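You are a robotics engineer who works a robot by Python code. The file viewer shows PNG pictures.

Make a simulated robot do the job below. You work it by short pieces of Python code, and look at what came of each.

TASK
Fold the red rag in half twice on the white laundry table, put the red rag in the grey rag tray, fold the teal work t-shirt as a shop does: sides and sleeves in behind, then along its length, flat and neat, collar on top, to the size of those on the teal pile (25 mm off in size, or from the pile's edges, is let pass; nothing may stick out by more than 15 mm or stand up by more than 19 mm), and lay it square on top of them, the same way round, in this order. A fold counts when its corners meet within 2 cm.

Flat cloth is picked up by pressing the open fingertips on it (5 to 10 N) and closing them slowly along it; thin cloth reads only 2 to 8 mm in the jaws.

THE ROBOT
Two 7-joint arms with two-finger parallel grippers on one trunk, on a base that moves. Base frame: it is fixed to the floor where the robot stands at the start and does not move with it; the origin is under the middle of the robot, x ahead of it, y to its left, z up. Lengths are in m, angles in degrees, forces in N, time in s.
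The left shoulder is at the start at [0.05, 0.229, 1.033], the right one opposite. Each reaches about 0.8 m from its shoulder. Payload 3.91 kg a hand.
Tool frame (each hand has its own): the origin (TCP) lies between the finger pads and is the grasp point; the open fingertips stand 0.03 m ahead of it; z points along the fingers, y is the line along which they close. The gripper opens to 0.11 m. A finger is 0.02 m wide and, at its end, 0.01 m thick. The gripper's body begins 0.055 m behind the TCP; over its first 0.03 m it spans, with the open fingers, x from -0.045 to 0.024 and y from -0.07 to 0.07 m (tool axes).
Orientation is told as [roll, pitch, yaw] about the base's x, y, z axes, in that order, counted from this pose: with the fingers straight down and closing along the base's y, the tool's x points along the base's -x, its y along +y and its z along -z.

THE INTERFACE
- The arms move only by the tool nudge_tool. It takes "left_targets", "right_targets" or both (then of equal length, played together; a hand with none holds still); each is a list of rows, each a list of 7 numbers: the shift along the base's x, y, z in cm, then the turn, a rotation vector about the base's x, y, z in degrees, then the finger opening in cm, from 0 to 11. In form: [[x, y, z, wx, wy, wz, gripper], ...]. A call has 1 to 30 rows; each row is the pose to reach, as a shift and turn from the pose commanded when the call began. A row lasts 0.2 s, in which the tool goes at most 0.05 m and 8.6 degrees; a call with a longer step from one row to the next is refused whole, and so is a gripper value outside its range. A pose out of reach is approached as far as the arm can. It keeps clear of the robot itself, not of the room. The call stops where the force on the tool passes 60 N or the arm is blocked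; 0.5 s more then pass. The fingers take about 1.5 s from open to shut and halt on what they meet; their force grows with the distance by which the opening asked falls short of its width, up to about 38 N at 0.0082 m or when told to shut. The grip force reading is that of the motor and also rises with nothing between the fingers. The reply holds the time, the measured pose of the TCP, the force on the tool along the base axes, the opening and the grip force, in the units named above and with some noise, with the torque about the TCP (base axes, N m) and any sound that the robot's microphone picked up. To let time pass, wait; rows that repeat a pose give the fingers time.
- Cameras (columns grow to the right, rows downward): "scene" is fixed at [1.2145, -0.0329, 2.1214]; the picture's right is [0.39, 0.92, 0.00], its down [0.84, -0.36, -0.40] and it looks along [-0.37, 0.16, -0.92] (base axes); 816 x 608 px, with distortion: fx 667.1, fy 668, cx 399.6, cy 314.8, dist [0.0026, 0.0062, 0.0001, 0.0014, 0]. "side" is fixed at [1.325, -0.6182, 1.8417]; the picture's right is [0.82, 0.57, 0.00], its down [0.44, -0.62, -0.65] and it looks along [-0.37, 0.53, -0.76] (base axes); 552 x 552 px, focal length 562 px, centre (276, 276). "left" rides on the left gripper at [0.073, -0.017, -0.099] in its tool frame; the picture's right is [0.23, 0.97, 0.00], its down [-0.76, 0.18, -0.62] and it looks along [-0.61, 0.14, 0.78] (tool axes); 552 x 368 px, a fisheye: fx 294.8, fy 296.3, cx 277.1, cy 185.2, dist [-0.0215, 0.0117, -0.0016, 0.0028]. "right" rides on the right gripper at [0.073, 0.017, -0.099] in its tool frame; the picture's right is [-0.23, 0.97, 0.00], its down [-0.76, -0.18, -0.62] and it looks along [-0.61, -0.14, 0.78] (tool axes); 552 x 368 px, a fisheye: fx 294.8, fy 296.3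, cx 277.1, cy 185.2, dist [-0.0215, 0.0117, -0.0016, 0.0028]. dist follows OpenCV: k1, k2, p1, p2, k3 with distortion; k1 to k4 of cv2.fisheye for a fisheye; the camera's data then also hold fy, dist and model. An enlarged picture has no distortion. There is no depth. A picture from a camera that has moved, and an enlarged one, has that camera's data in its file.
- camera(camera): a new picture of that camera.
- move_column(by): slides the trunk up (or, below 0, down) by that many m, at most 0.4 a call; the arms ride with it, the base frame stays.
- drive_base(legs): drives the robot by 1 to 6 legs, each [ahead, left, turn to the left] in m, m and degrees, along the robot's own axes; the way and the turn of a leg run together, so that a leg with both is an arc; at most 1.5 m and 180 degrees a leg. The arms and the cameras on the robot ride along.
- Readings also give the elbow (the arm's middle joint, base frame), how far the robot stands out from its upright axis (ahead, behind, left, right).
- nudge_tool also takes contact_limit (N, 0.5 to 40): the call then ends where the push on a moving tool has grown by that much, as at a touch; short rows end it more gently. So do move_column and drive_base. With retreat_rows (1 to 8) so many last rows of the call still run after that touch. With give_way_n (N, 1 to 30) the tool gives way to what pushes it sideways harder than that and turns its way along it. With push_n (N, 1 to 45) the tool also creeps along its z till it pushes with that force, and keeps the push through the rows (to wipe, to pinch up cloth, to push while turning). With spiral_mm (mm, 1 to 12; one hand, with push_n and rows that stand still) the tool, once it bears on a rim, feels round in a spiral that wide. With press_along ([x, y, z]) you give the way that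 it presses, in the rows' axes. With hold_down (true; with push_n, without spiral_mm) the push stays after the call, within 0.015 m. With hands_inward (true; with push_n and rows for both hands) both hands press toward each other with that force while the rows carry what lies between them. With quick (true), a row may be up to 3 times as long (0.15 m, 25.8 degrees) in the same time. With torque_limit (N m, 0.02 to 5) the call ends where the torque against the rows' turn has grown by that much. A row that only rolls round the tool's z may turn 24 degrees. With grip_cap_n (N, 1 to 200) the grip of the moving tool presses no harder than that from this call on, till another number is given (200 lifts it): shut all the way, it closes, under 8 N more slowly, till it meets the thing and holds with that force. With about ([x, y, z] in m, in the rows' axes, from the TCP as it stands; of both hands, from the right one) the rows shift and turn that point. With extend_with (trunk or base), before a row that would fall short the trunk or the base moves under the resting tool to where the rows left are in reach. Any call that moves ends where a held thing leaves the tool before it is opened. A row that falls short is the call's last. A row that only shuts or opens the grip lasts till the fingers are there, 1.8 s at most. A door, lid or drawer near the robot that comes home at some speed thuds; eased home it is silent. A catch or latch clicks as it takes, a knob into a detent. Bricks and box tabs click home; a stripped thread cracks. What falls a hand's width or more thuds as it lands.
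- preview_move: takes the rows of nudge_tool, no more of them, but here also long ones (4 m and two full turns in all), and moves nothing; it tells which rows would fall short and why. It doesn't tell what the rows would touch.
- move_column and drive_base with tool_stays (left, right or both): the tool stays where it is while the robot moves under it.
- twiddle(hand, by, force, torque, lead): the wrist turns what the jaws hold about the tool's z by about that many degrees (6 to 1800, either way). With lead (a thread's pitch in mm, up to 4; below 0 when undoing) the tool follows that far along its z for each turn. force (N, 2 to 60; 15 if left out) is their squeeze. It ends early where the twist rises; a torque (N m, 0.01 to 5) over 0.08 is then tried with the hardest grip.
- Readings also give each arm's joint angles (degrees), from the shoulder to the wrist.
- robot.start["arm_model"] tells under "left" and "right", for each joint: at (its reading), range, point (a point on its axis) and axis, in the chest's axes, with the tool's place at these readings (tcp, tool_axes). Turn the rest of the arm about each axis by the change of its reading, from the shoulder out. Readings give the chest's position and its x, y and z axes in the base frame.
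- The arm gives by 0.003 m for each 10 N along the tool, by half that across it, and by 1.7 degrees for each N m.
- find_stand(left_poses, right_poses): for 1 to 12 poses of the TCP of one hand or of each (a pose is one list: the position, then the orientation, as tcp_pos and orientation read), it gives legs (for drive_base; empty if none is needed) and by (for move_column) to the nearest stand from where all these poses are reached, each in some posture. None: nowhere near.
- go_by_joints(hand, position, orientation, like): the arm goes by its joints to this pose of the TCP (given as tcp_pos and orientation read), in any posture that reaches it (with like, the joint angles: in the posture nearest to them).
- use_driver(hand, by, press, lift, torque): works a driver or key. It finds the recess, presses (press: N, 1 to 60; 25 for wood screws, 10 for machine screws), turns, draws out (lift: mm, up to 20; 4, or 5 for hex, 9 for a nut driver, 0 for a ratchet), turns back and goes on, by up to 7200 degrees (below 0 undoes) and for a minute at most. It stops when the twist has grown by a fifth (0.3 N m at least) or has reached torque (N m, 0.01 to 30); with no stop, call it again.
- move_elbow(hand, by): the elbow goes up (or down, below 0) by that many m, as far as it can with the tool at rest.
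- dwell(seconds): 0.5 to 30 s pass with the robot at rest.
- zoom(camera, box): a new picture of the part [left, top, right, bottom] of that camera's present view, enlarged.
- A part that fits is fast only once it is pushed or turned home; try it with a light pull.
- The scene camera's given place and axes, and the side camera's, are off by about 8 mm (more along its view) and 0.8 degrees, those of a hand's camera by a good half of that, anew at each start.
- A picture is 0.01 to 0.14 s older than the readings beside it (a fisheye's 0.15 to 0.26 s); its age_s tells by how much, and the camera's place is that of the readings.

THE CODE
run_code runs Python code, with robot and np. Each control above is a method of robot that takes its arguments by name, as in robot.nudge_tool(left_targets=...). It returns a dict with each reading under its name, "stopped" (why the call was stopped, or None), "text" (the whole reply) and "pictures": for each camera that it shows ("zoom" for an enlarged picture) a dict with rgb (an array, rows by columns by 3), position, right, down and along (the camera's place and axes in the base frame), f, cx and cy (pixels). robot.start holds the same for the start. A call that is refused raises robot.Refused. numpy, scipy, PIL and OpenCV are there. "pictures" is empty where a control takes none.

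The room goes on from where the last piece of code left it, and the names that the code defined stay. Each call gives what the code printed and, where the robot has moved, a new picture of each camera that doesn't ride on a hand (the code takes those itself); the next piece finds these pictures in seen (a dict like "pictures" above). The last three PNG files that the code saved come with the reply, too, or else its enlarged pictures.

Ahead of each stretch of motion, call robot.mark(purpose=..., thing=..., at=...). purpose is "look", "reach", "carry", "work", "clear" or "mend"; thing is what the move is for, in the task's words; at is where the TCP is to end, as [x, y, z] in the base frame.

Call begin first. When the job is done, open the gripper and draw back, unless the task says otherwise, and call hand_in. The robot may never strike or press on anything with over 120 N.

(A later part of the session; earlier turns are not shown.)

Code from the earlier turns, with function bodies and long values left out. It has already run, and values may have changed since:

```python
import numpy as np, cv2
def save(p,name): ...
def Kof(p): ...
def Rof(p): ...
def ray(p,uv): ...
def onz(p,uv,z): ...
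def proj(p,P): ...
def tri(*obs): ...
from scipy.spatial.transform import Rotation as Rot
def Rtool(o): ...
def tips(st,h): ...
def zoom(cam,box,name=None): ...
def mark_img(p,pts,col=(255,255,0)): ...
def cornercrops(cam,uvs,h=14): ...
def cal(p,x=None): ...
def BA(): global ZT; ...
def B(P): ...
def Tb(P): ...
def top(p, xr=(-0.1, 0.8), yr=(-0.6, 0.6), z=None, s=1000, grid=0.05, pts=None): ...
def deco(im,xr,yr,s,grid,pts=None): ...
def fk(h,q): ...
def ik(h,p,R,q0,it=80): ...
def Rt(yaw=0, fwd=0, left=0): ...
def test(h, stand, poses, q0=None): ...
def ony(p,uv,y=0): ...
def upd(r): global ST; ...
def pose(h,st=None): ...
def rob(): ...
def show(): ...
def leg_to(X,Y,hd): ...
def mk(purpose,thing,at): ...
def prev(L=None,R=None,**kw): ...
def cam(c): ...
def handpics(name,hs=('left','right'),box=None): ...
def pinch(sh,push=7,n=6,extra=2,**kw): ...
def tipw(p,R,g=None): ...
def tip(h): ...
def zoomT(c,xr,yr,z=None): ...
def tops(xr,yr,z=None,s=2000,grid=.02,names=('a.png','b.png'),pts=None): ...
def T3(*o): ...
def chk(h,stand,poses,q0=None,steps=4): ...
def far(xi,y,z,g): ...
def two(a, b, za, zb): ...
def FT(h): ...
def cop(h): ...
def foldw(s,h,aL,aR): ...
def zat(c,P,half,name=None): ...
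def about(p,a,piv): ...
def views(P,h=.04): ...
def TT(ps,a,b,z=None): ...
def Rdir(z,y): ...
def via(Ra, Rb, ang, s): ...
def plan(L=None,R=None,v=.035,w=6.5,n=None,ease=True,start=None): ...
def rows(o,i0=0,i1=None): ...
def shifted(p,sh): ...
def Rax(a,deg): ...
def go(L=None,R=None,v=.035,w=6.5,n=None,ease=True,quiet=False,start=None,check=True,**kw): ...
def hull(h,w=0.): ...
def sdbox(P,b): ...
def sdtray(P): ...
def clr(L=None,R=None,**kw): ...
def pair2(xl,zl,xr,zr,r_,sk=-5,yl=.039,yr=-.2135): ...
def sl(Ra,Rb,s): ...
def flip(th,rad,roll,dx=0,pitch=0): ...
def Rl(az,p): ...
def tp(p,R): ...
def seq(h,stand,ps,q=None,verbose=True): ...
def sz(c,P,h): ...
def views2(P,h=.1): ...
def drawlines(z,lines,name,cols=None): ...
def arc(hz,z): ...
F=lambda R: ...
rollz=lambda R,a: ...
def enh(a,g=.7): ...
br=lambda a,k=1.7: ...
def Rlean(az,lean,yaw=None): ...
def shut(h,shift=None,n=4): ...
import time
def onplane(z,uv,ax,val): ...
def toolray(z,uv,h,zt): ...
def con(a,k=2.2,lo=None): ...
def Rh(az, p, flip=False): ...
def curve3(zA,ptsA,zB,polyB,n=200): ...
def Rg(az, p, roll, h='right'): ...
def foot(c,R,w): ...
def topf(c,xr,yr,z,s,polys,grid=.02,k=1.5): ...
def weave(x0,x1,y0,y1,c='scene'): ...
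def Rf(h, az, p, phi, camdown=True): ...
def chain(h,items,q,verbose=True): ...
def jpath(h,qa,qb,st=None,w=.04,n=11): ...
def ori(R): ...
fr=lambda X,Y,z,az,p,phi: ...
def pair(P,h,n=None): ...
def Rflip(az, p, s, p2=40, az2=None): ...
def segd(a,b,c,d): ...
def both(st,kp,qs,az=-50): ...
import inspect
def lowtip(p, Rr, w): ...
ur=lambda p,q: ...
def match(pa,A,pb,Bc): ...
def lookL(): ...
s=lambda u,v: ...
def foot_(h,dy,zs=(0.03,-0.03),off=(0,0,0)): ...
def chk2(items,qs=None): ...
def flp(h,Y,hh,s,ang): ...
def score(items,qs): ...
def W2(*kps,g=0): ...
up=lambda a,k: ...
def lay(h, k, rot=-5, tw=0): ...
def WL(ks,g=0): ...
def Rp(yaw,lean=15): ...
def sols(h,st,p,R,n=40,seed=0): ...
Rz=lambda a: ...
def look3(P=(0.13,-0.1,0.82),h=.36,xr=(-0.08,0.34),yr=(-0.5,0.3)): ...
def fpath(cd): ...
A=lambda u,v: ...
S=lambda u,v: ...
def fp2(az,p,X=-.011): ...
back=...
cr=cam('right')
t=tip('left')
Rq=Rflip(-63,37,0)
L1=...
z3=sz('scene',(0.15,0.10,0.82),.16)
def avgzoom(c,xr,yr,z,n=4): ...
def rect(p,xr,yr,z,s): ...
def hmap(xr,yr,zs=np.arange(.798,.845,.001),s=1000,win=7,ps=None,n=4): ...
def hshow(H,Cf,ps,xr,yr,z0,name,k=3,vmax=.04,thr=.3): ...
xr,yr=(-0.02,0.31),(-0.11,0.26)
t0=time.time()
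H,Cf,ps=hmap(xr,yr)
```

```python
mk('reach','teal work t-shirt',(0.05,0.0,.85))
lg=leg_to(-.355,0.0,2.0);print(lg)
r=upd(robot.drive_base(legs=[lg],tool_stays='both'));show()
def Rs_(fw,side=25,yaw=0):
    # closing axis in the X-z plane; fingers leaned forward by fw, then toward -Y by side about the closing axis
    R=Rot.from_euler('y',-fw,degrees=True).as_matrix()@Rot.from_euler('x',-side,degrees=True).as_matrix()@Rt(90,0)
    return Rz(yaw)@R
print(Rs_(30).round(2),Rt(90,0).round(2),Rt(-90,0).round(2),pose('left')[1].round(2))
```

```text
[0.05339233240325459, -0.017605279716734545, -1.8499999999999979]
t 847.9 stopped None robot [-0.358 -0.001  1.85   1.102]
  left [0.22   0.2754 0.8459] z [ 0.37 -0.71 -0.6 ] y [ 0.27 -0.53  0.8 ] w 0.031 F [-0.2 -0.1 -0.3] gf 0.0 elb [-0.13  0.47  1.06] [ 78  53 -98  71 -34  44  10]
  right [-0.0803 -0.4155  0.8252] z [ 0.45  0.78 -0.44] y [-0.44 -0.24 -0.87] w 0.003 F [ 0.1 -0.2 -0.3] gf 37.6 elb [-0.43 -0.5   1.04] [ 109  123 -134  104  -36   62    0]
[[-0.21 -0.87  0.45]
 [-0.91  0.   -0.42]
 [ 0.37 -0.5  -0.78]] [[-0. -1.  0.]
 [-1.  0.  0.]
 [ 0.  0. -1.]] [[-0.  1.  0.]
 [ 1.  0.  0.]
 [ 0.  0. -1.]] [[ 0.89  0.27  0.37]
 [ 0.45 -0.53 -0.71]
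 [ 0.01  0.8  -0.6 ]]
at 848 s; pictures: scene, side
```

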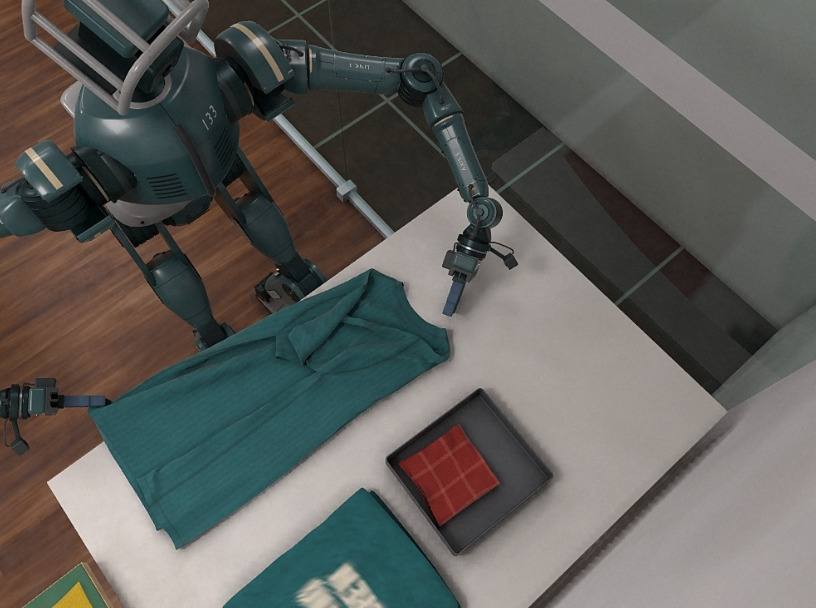

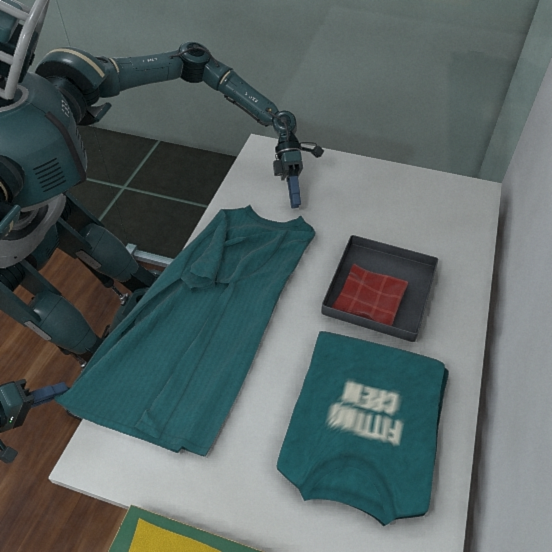

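```python
def Rs_(fw,side=0,yaw=0):
    return Rz(yaw)@Rot.from_euler('y',-fw,degrees=True).as_matrix()@Rot.from_euler('x',-side,degrees=True).as_matrix()@Rt(-90,0)
RS=Rs_(36);t=tip('left');Rl0=pose('left')[1]
L=[tipw(t+[-.03,-.03,.05],sl(Rl0,RS,.2),.033),tipw((0.08,0.06,.89),sl(Rl0,RS,.85),.035),tipw(lowtip((0.030,-.006,.835),RS,.035),RS,.035),tipw(lowtip((0.032,-.008,.8175),RS,.035),RS,.035)]
prev(L);clr(L)
r=go(L,v=.03)
def lookS(P,h=.07,rot=1,box=[170,100,400,330]):
    z1=sz('side',P,h);z2=sz('scene',P,h)
    save(np.hstack([br(z2['rgb'][:552],1.8),br(z1['rgb'],1.8)]),'a.png')
    zl=robot.zoom(camera='left',box=box)['pictures']['zoom'];zl['cam']='left'
    save(up(br(np.rot90(zl['rgb'],rot),1.8),1.5),'c.png');return z1,z2,zl
z1,z2,zl=lookS((0.06,-.01,.82),rot=0)
```

```text
14 rows; every row is in reach
clear {'left': {'body-slab': 0.024, 'fing-slab': 0.01}}
t 851.9 stopped None robot [-0.358 -0.001  1.85   1.101]
  left [ 0.0368 -0.0081  0.858 ] z [ 0.59  0.   -0.81] y [0.81 0.   0.59] w 0.034 F [-0.2 -0.1 -0.1] gf 0.1 elb [-0.07  0.28  0.92] [  54   11  -77  118 -159  108  173]
  right [-0.08   -0.4156  0.8255] z [ 0.45  0.78 -0.44] y [-0.44 -0.23 -0.87] w 0.003 F [-0.1 -0.3 -0.5] gf 38.5 elb [-0.43 -0.5   1.04] [ 109  123 -134  104  -36   62    0]
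at 852 s; pictures: scene, side, a.png, c.png
```

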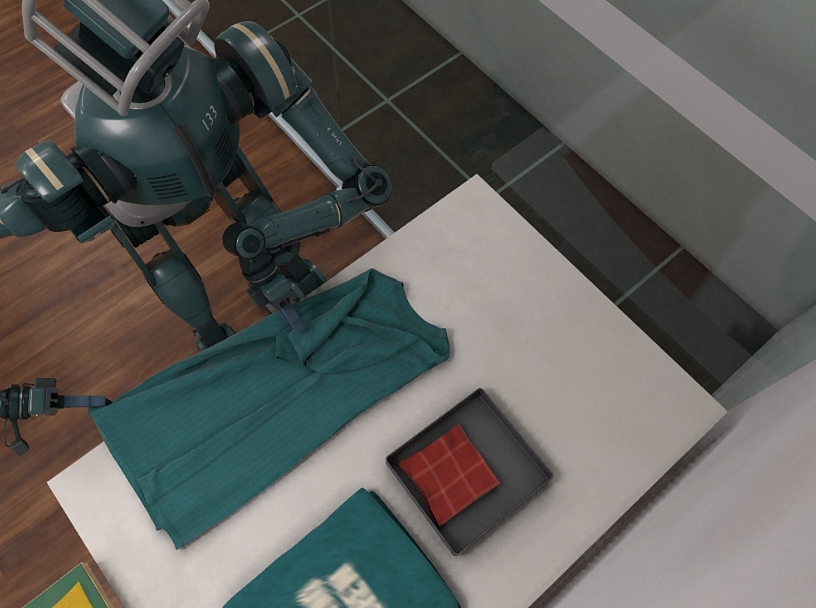

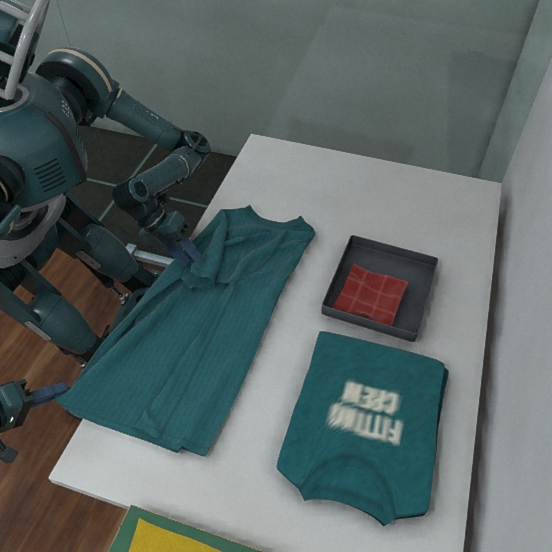

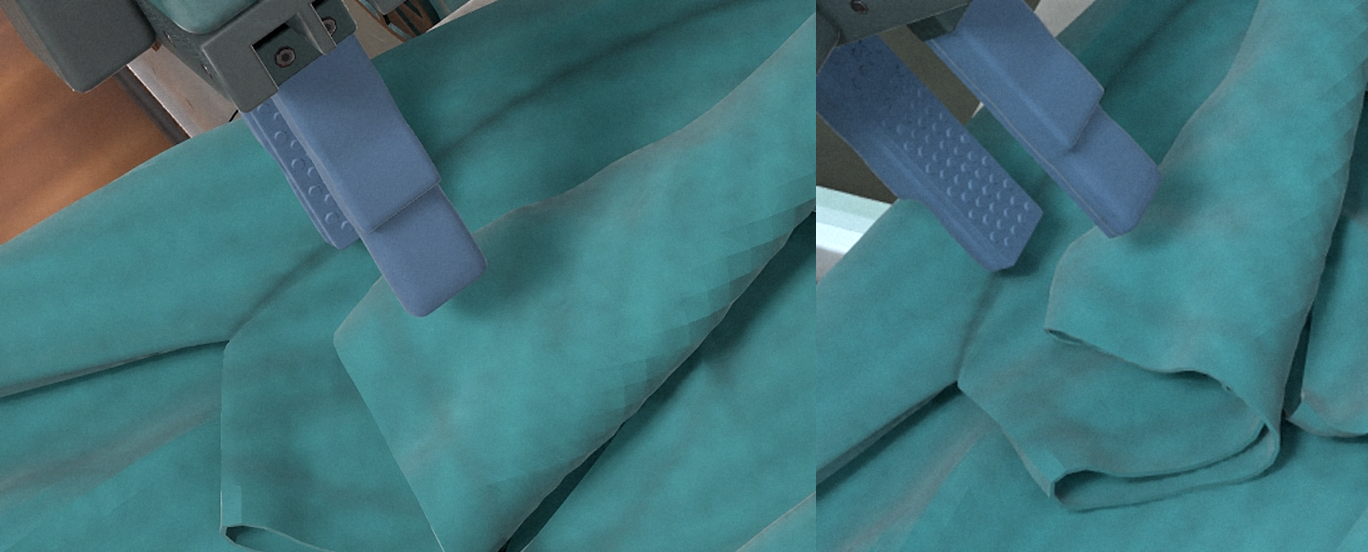

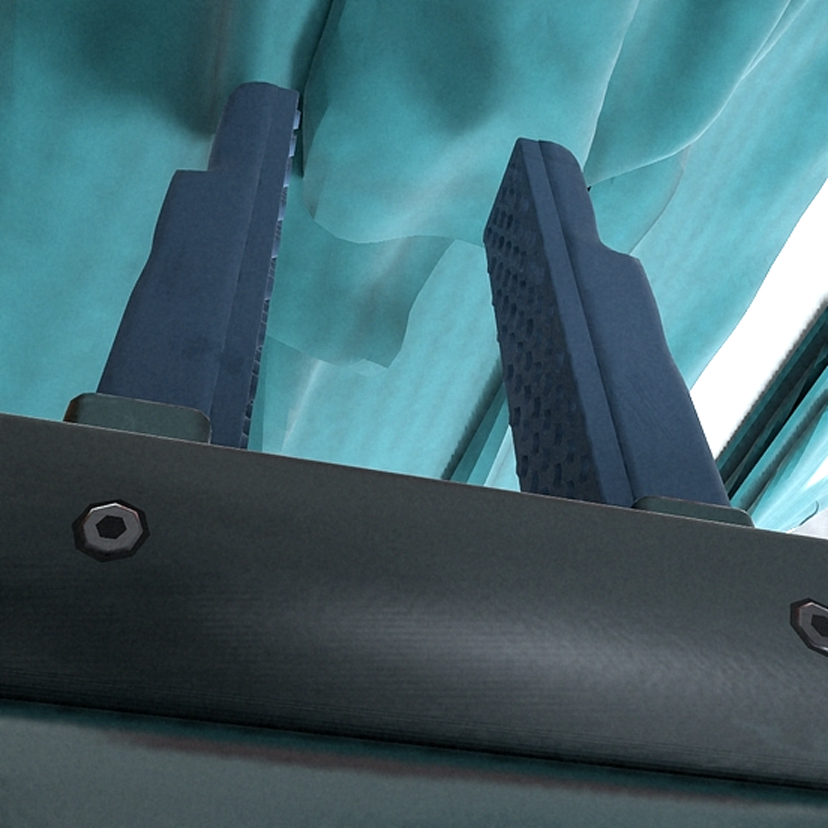

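```python
s=lambda u,v:(u-816,v)
print('corner',T3((z1,s(1046,328)),(z2,(333,338))))
print('edge',T3((z1,s(1065,250)),(z2,(377,280))))
print('armpit',T3((z1,s(958,385)),(z2,(225,344))))
print('lower inner tip corner',T3((z1,s(1012,266)),(z2,(343,249))))
print('upper outer',T3((z1,s(1162,175)),(z2,(488,265))))
p,Rr=pose('left');w=.034
print((p+Rr@[-.01,-w/2,.03]).round(4),(p+Rr@[.01,w/2+.01,.03]).round(4))
Lg=[tipw(lowtip((0.036,-.008,.811),RS,.034),RS,.034),tipw(lowtip((0.056,-.008,.811),RS,.034),RS,.034),(None,None,0)]
Lf=[tipw((0.10,0.0,.865),Rs_(25,0,0),0),tipw((0.15,0.025,.885),Rs_(12,0,10),0),tipw((0.19,0.045,.865),Rs_(0,0,22),0),tipw((0.205,0.05,.83),Rs_(-8,0,28),0)]
prev(Lg+Lf)
```

```text
corner (array([ 0.0552, -0.028 ,  0.8183]), array([0.0001, 0.0001]))
edge (array([ 0.0561, -0.0139,  0.8328]), array([0.0001, 0.0001]))
armpit (array([ 0.0385, -0.047 ,  0.8118]), array([0.0004, 0.0004]))
lower inner tip corner (array([ 0.0399, -0.0136,  0.8207]), array([0.0001, 0.0001]))
upper outer (array([0.0753, 0.0052, 0.8473]), array([0.0003, 0.0003]))
[ 0.0407 -0.0181  0.8237] [0.0763 0.0019 0.8496]
14 rows; every row is in reach
at 852 s; pictures: scene, side
```

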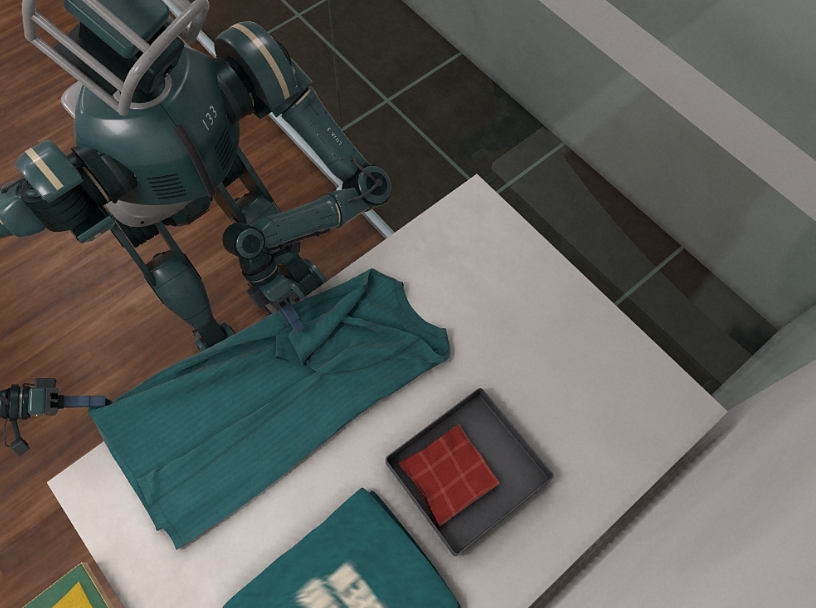

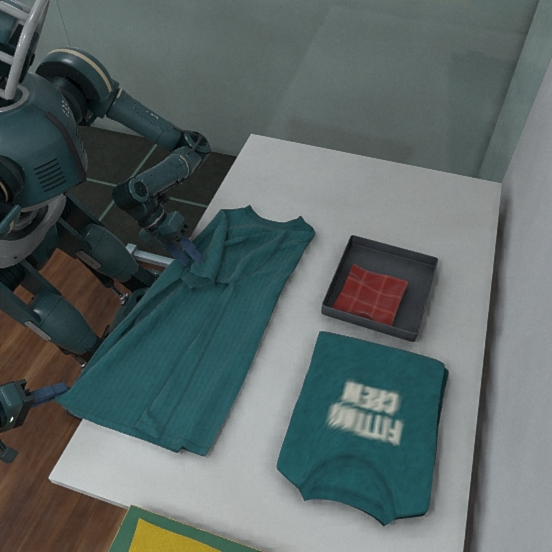

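```python
Lg=[tipw(lowtip((0.036,-.018,.8125),RS,.034),RS,.034),tipw(lowtip((0.056,-.019,.8125),RS,.034),RS,.034)]
r=go(Lg,v=.008)
z1,z2,zl=lookS((0.06,-.01,.82),rot=0)
```

```text
t 853.2 stopped None robot [-0.358 -0.001  1.85   1.101]
  left [ 0.0603 -0.0187  0.8525] z [ 0.59 -0.   -0.81] y [ 0.81 -0.    0.59] w 0.034 F [-0.3 -0.  -0.1] gf 0.0 elb [-0.06  0.27  0.93] [  55   10  -77  112 -158  105  170]
  right [-0.08   -0.4156  0.8255] z [ 0.45  0.78 -0.44] y [-0.44 -0.24 -0.87] w 0.003 F [-0.  -0.1 -0.6] gf 38.1 elb [-0.43 -0.5   1.04] [ 109  123 -134  104  -36   62    0]
at 853 s; pictures: scene, side, a.png, c.png
```

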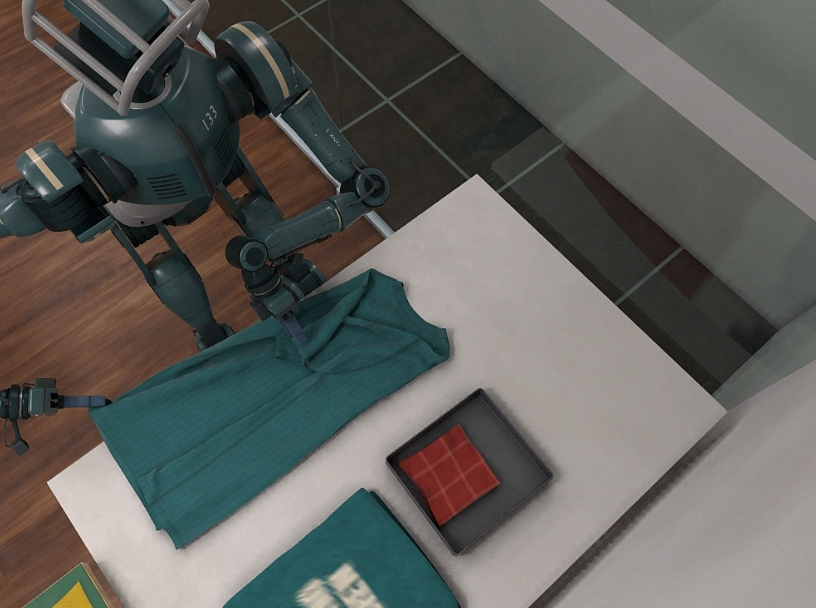

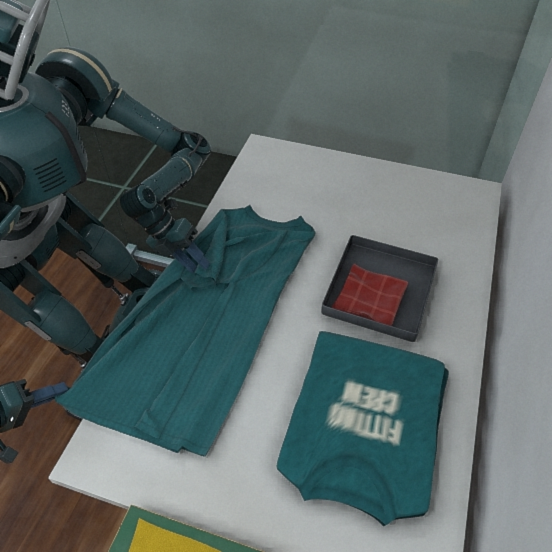

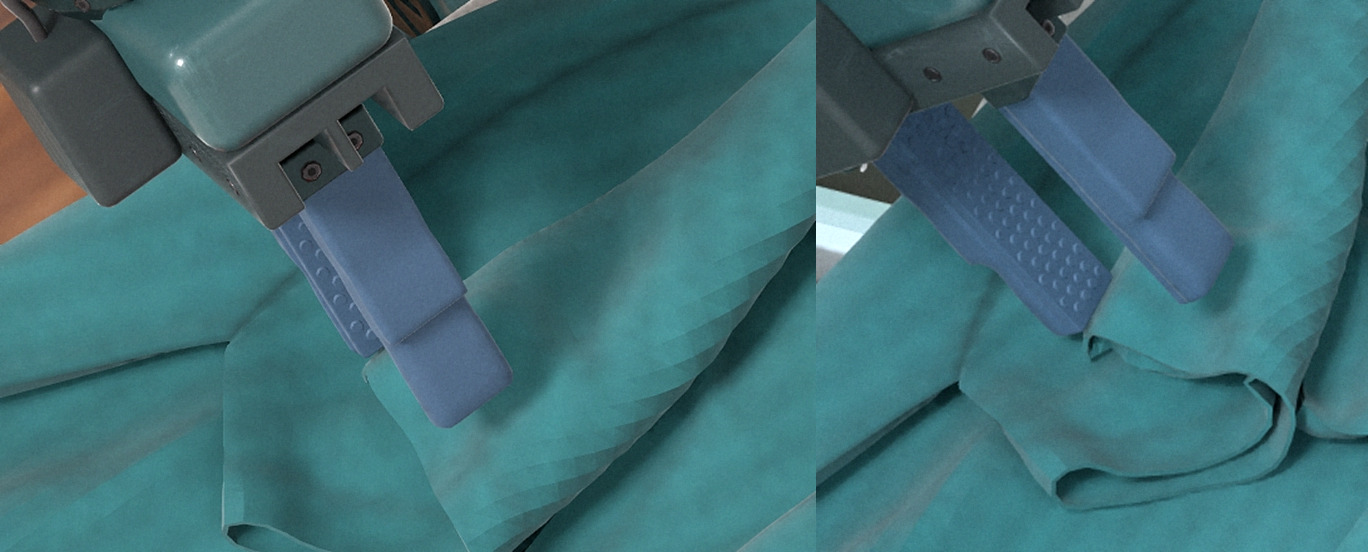

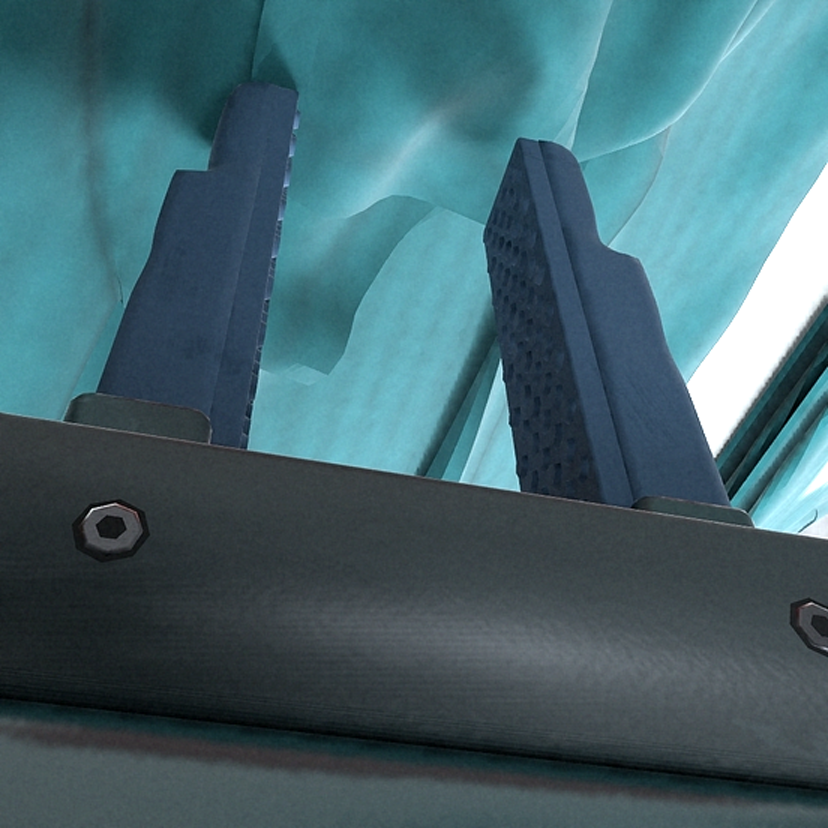

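```python
RS2=Rs_(6)
L=[tipw(lowtip((0.051,-.019,.8145),Rs_(22),.038),Rs_(22),.038),tipw((0.079,-.019,.8165),RS2,.038)]
r=go(L,v=.01,w=5)
z1,z2,zl=lookS((0.08,-.01,.82),rot=0)
```

```text
t 855.2 stopped None robot [-0.358 -0.001  1.85   1.101]
  left [ 0.0754 -0.0192  0.8465] z [ 0.11 -0.   -0.99] y [0.99 0.   0.11] w 0.037 F [-0.1  0.  -0.1] gf 0.0 elb [-0.05  0.24  0.93] [  56    4  -62   92 -132  110  159]
  right [-0.08   -0.4156  0.8255] z [ 0.45  0.78 -0.44] y [-0.44 -0.24 -0.87] w 0.003 F [-0.1 -0.3 -0.4] gf 37.9 elb [-0.43 -0.5   1.04] [ 109  123 -134  104  -36   62    0]
at 855 s; pictures: scene, side, a.png, c.png
```

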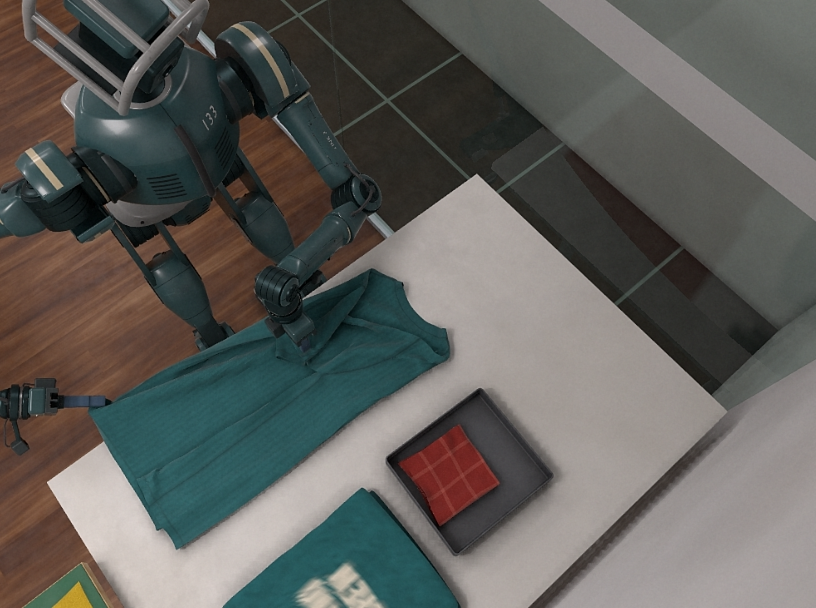

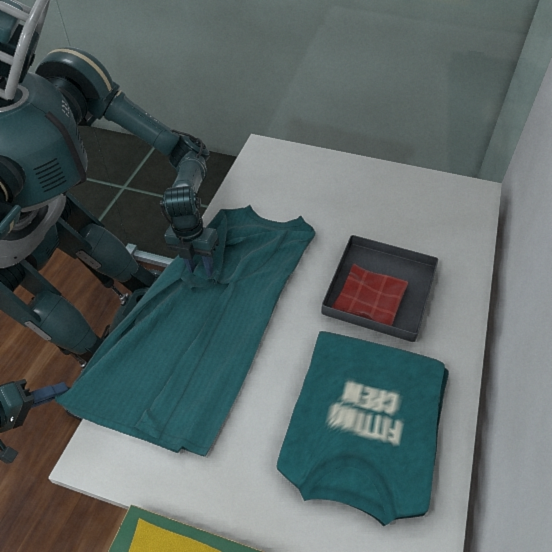

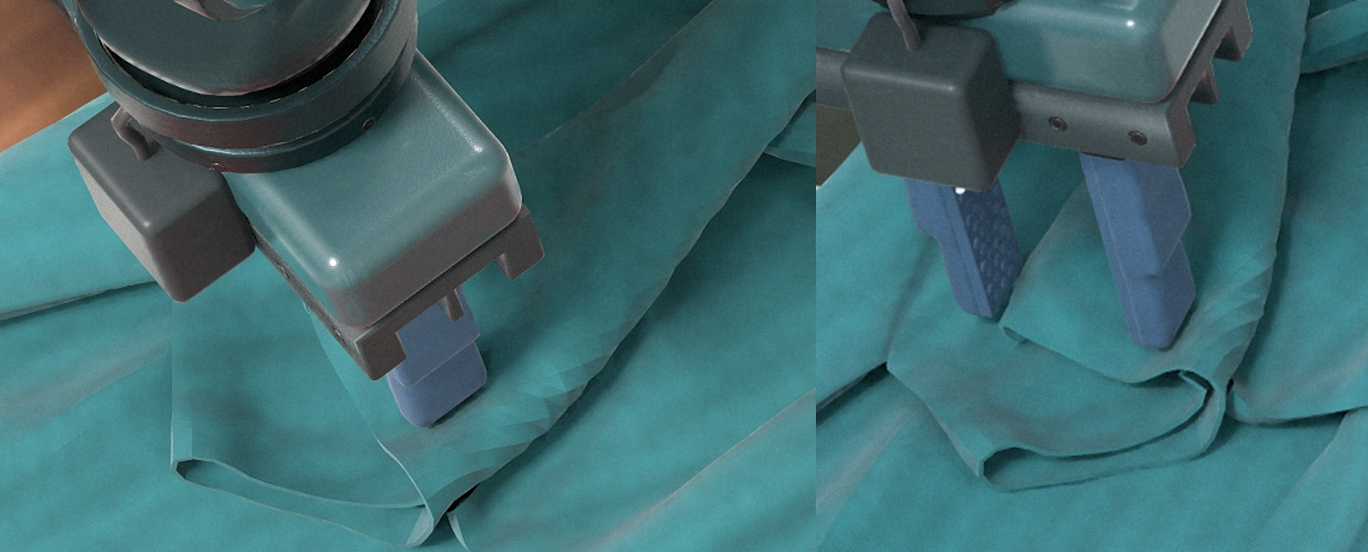

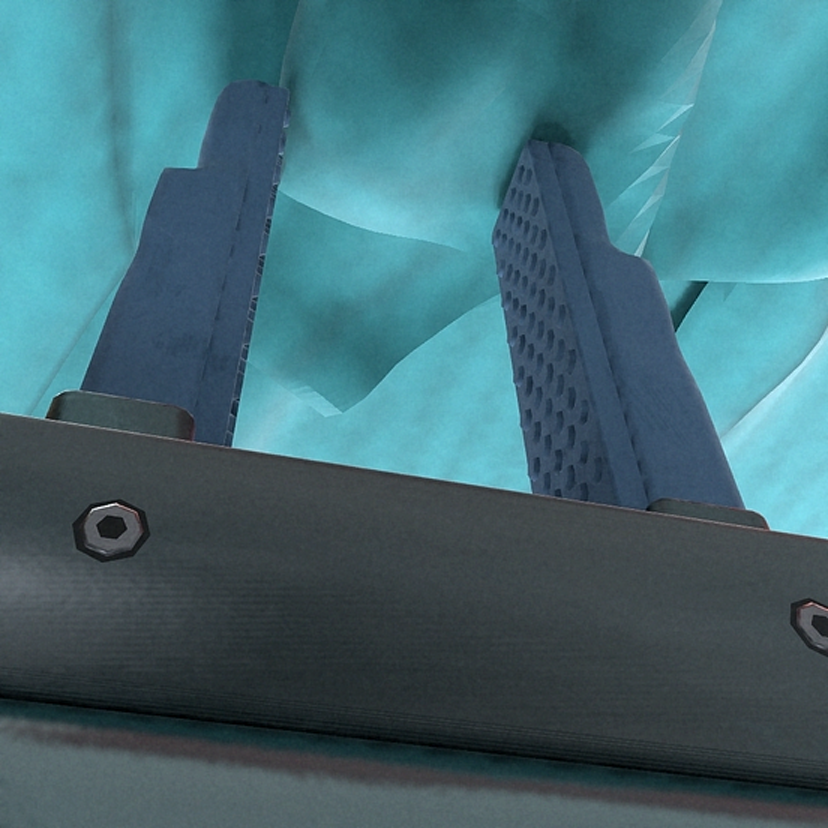

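```python
t=tip('left')
r=go([tipw(t+[.002,0,-.002],RS2,.034),tipw(t+[.010,0,-.002],RS2,0)],n=7,quiet=True)
r=go([(None,None,0)],n=2)
z1,z2,zl=lookS((0.08,-.01,.82),rot=0)
```

```text
t 862.3 stopped None robot [-0.358 -0.001  1.85   1.101]
  left [ 0.086  -0.0194  0.8443] z [ 0.1   0.   -0.99] y [ 0.99 -0.    0.1 ] w 0.0036 F [0.  0.  0.1] gf 12.8 elb [-0.05  0.24  0.94] [  57    3  -62   89 -132  109  157]
  right [-0.08   -0.4156  0.8255] z [ 0.45  0.78 -0.44] y [-0.44 -0.24 -0.87] w 0.003 F [-0.1 -0.4  0. ] gf 37.9 elb [-0.43 -0.5   1.04] [ 109  123 -134  104  -36   62    0]
at 862 s; pictures: scene, side, a.png, c.png
```

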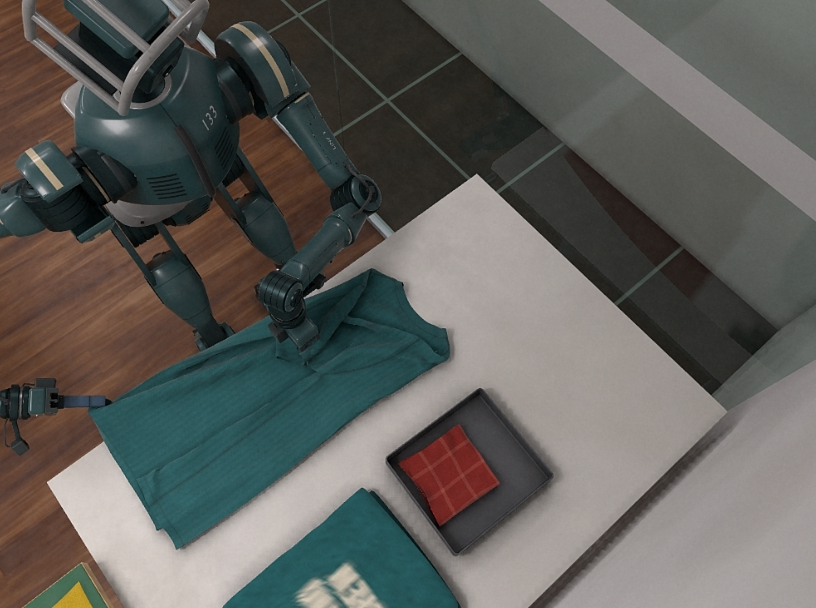

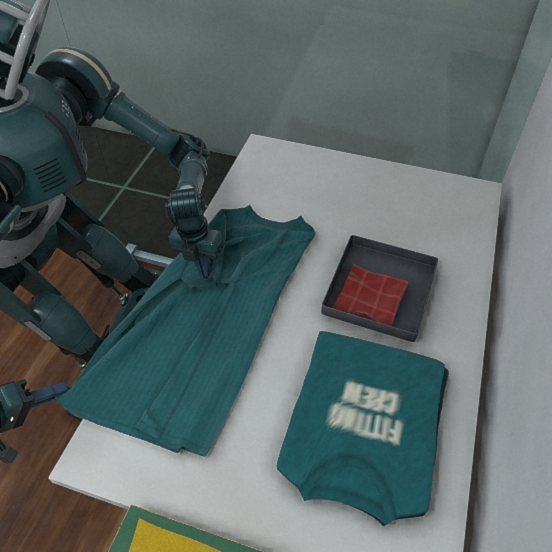

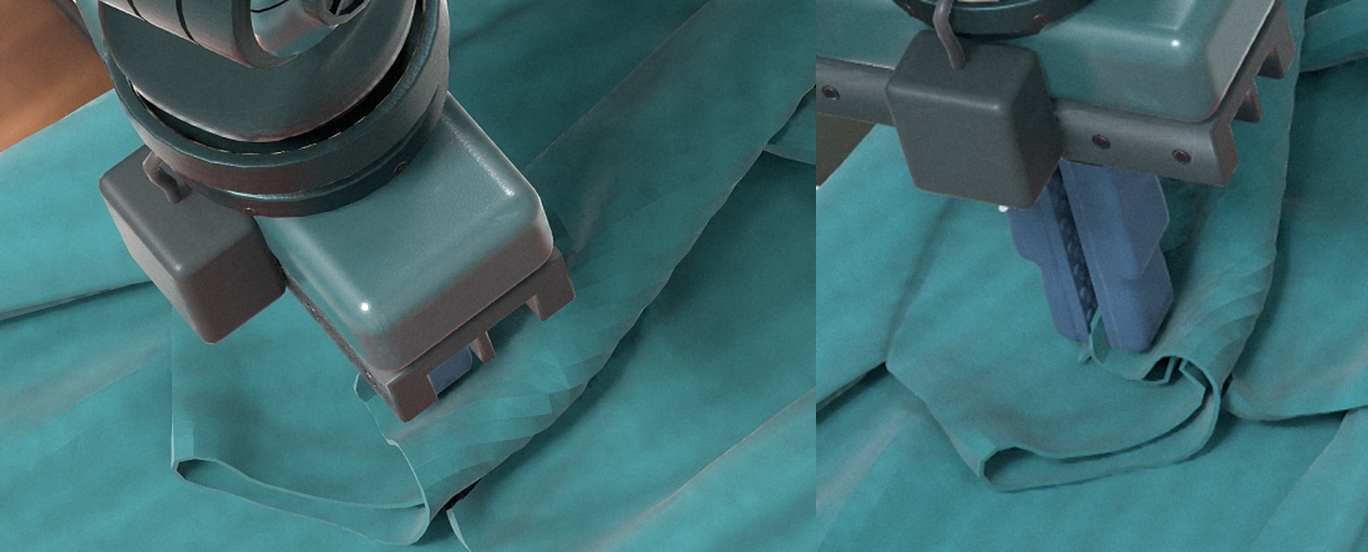

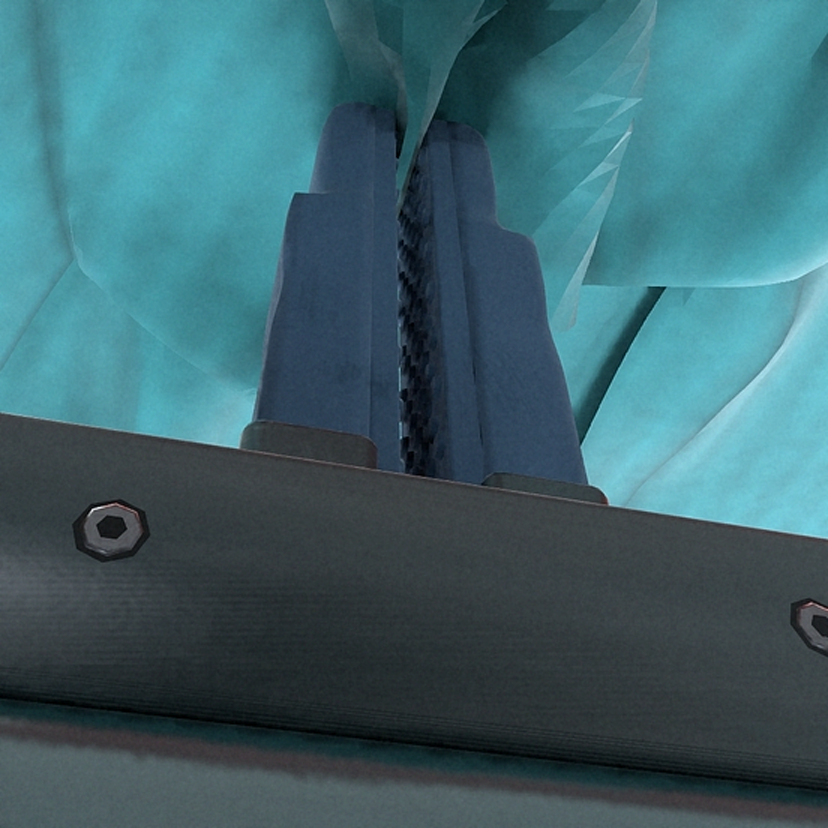

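```python
mk('work','teal work t-shirt',(0.2,0.045,.86))
r=go([tipw((0.095,-.014,.848),Rs_(6),0),tipw((0.118,-.004,.875),Rs_(6,0,6),0)],v=.015)
z1,z2,zl=lookS((0.09,0.0,.84),h=.12,rot=0)
```

```text
t 864.0 stopped None robot [-0.358 -0.001  1.85   1.101]
  left [ 0.1148 -0.0045  0.9047] z [ 0.11  0.01 -0.99] y [0.99 0.1  0.11] w 0.0036 F [-0.2 -0.  -0.2] gf 12.0 elb [-0.03  0.25  0.99] [  68    5  -63   86 -122  110  162]
  right [-0.0798 -0.4157  0.8254] z [ 0.45  0.78 -0.44] y [-0.44 -0.24 -0.87] w 0.003 F [-0.2 -0.1 -0.4] gf 37.9 elb [-0.43 -0.5   1.04] [ 109  123 -134  104  -36   62    0]
at 864 s; pictures: scene, side, a.png, c.png
```

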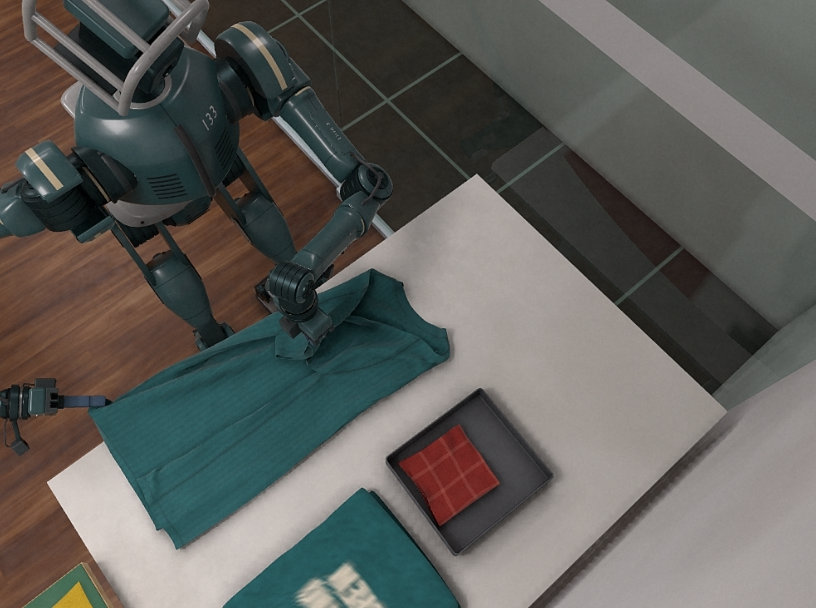

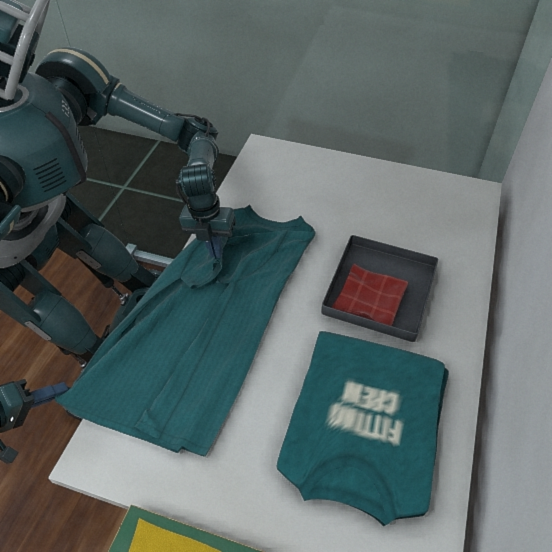

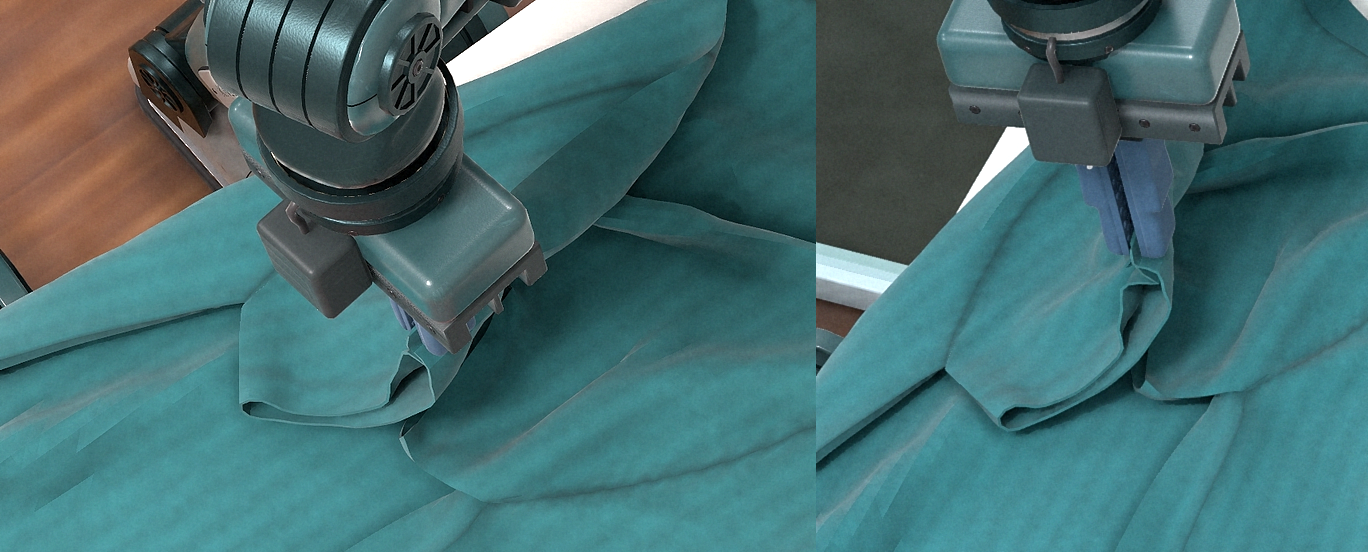

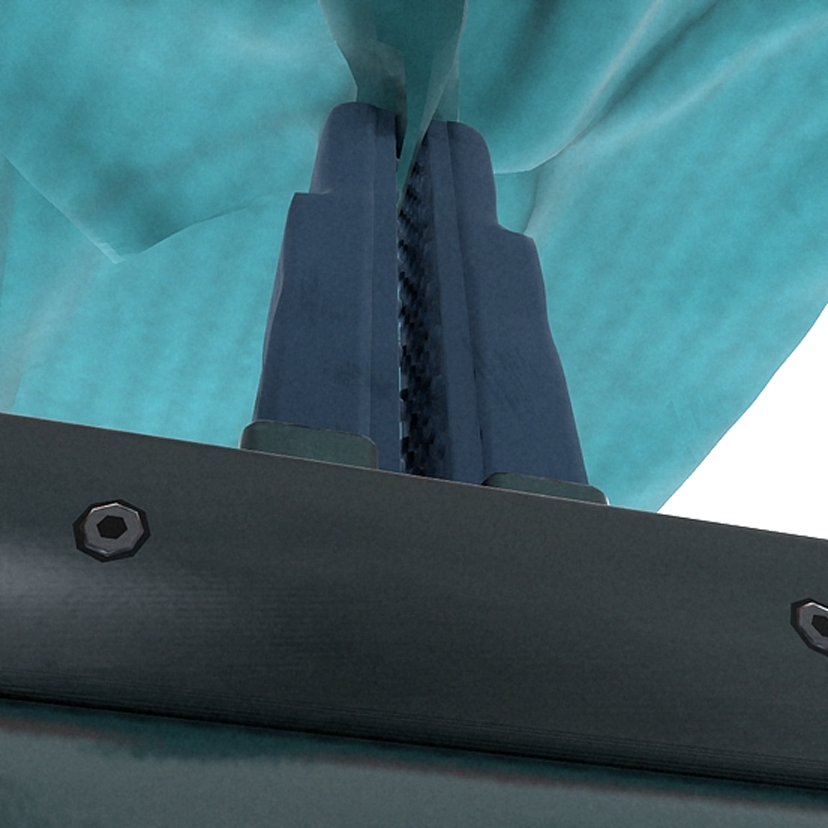

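```python
L=[tipw((0.158,0.018,.878),Rs_(4,0,15),0),tipw((0.183,0.036,.868),Rs_(0,0,22),0),tipw((0.193,0.043,.855),Rs_(-4,0,26),0)]
R=[tipw((-.045,-.392,.847),Rf('right',64,29,138,False),0),tipw((0.003,-.393,.868),Rf('right',69,33,182,False),0),tipw((0.04,-.394,.858),Rf('right',72,36,212,False),0)]
prev(L,R)
r=go(L,R,v=.02,w=6)
z1,z2=look3()
cr=cam('right');save(up(br(np.rot90(cr['rgb'],2),2),1.8),'c.png')
```

```text
18 rows; every row is in reach
t 868.6 stopped None robot [-0.358 -0.001  1.85   1.102]
  left [0.1947 0.0438 0.885 ] z [-0.06 -0.03 -1.  ] y [ 0.9   0.44 -0.07] w 0.0036 F [-0.3 -0.2 -0.2] gf 12.0 elb [-0.02  0.24  1.01] [  71    3  -58   58 -120  106  160]
  right [ 0.0323 -0.4165  0.8754] z [ 0.25  0.77 -0.59] y [-0.71  0.56  0.43] w 0.003 F [-0.5 -0.4  0.1] gf 37.5 elb [-0.29 -0.54  1.1 ] [  82   95 -104   92  -31   64  113]
at 869 s; pictures: scene, side, a.png, b.png, c.png
```

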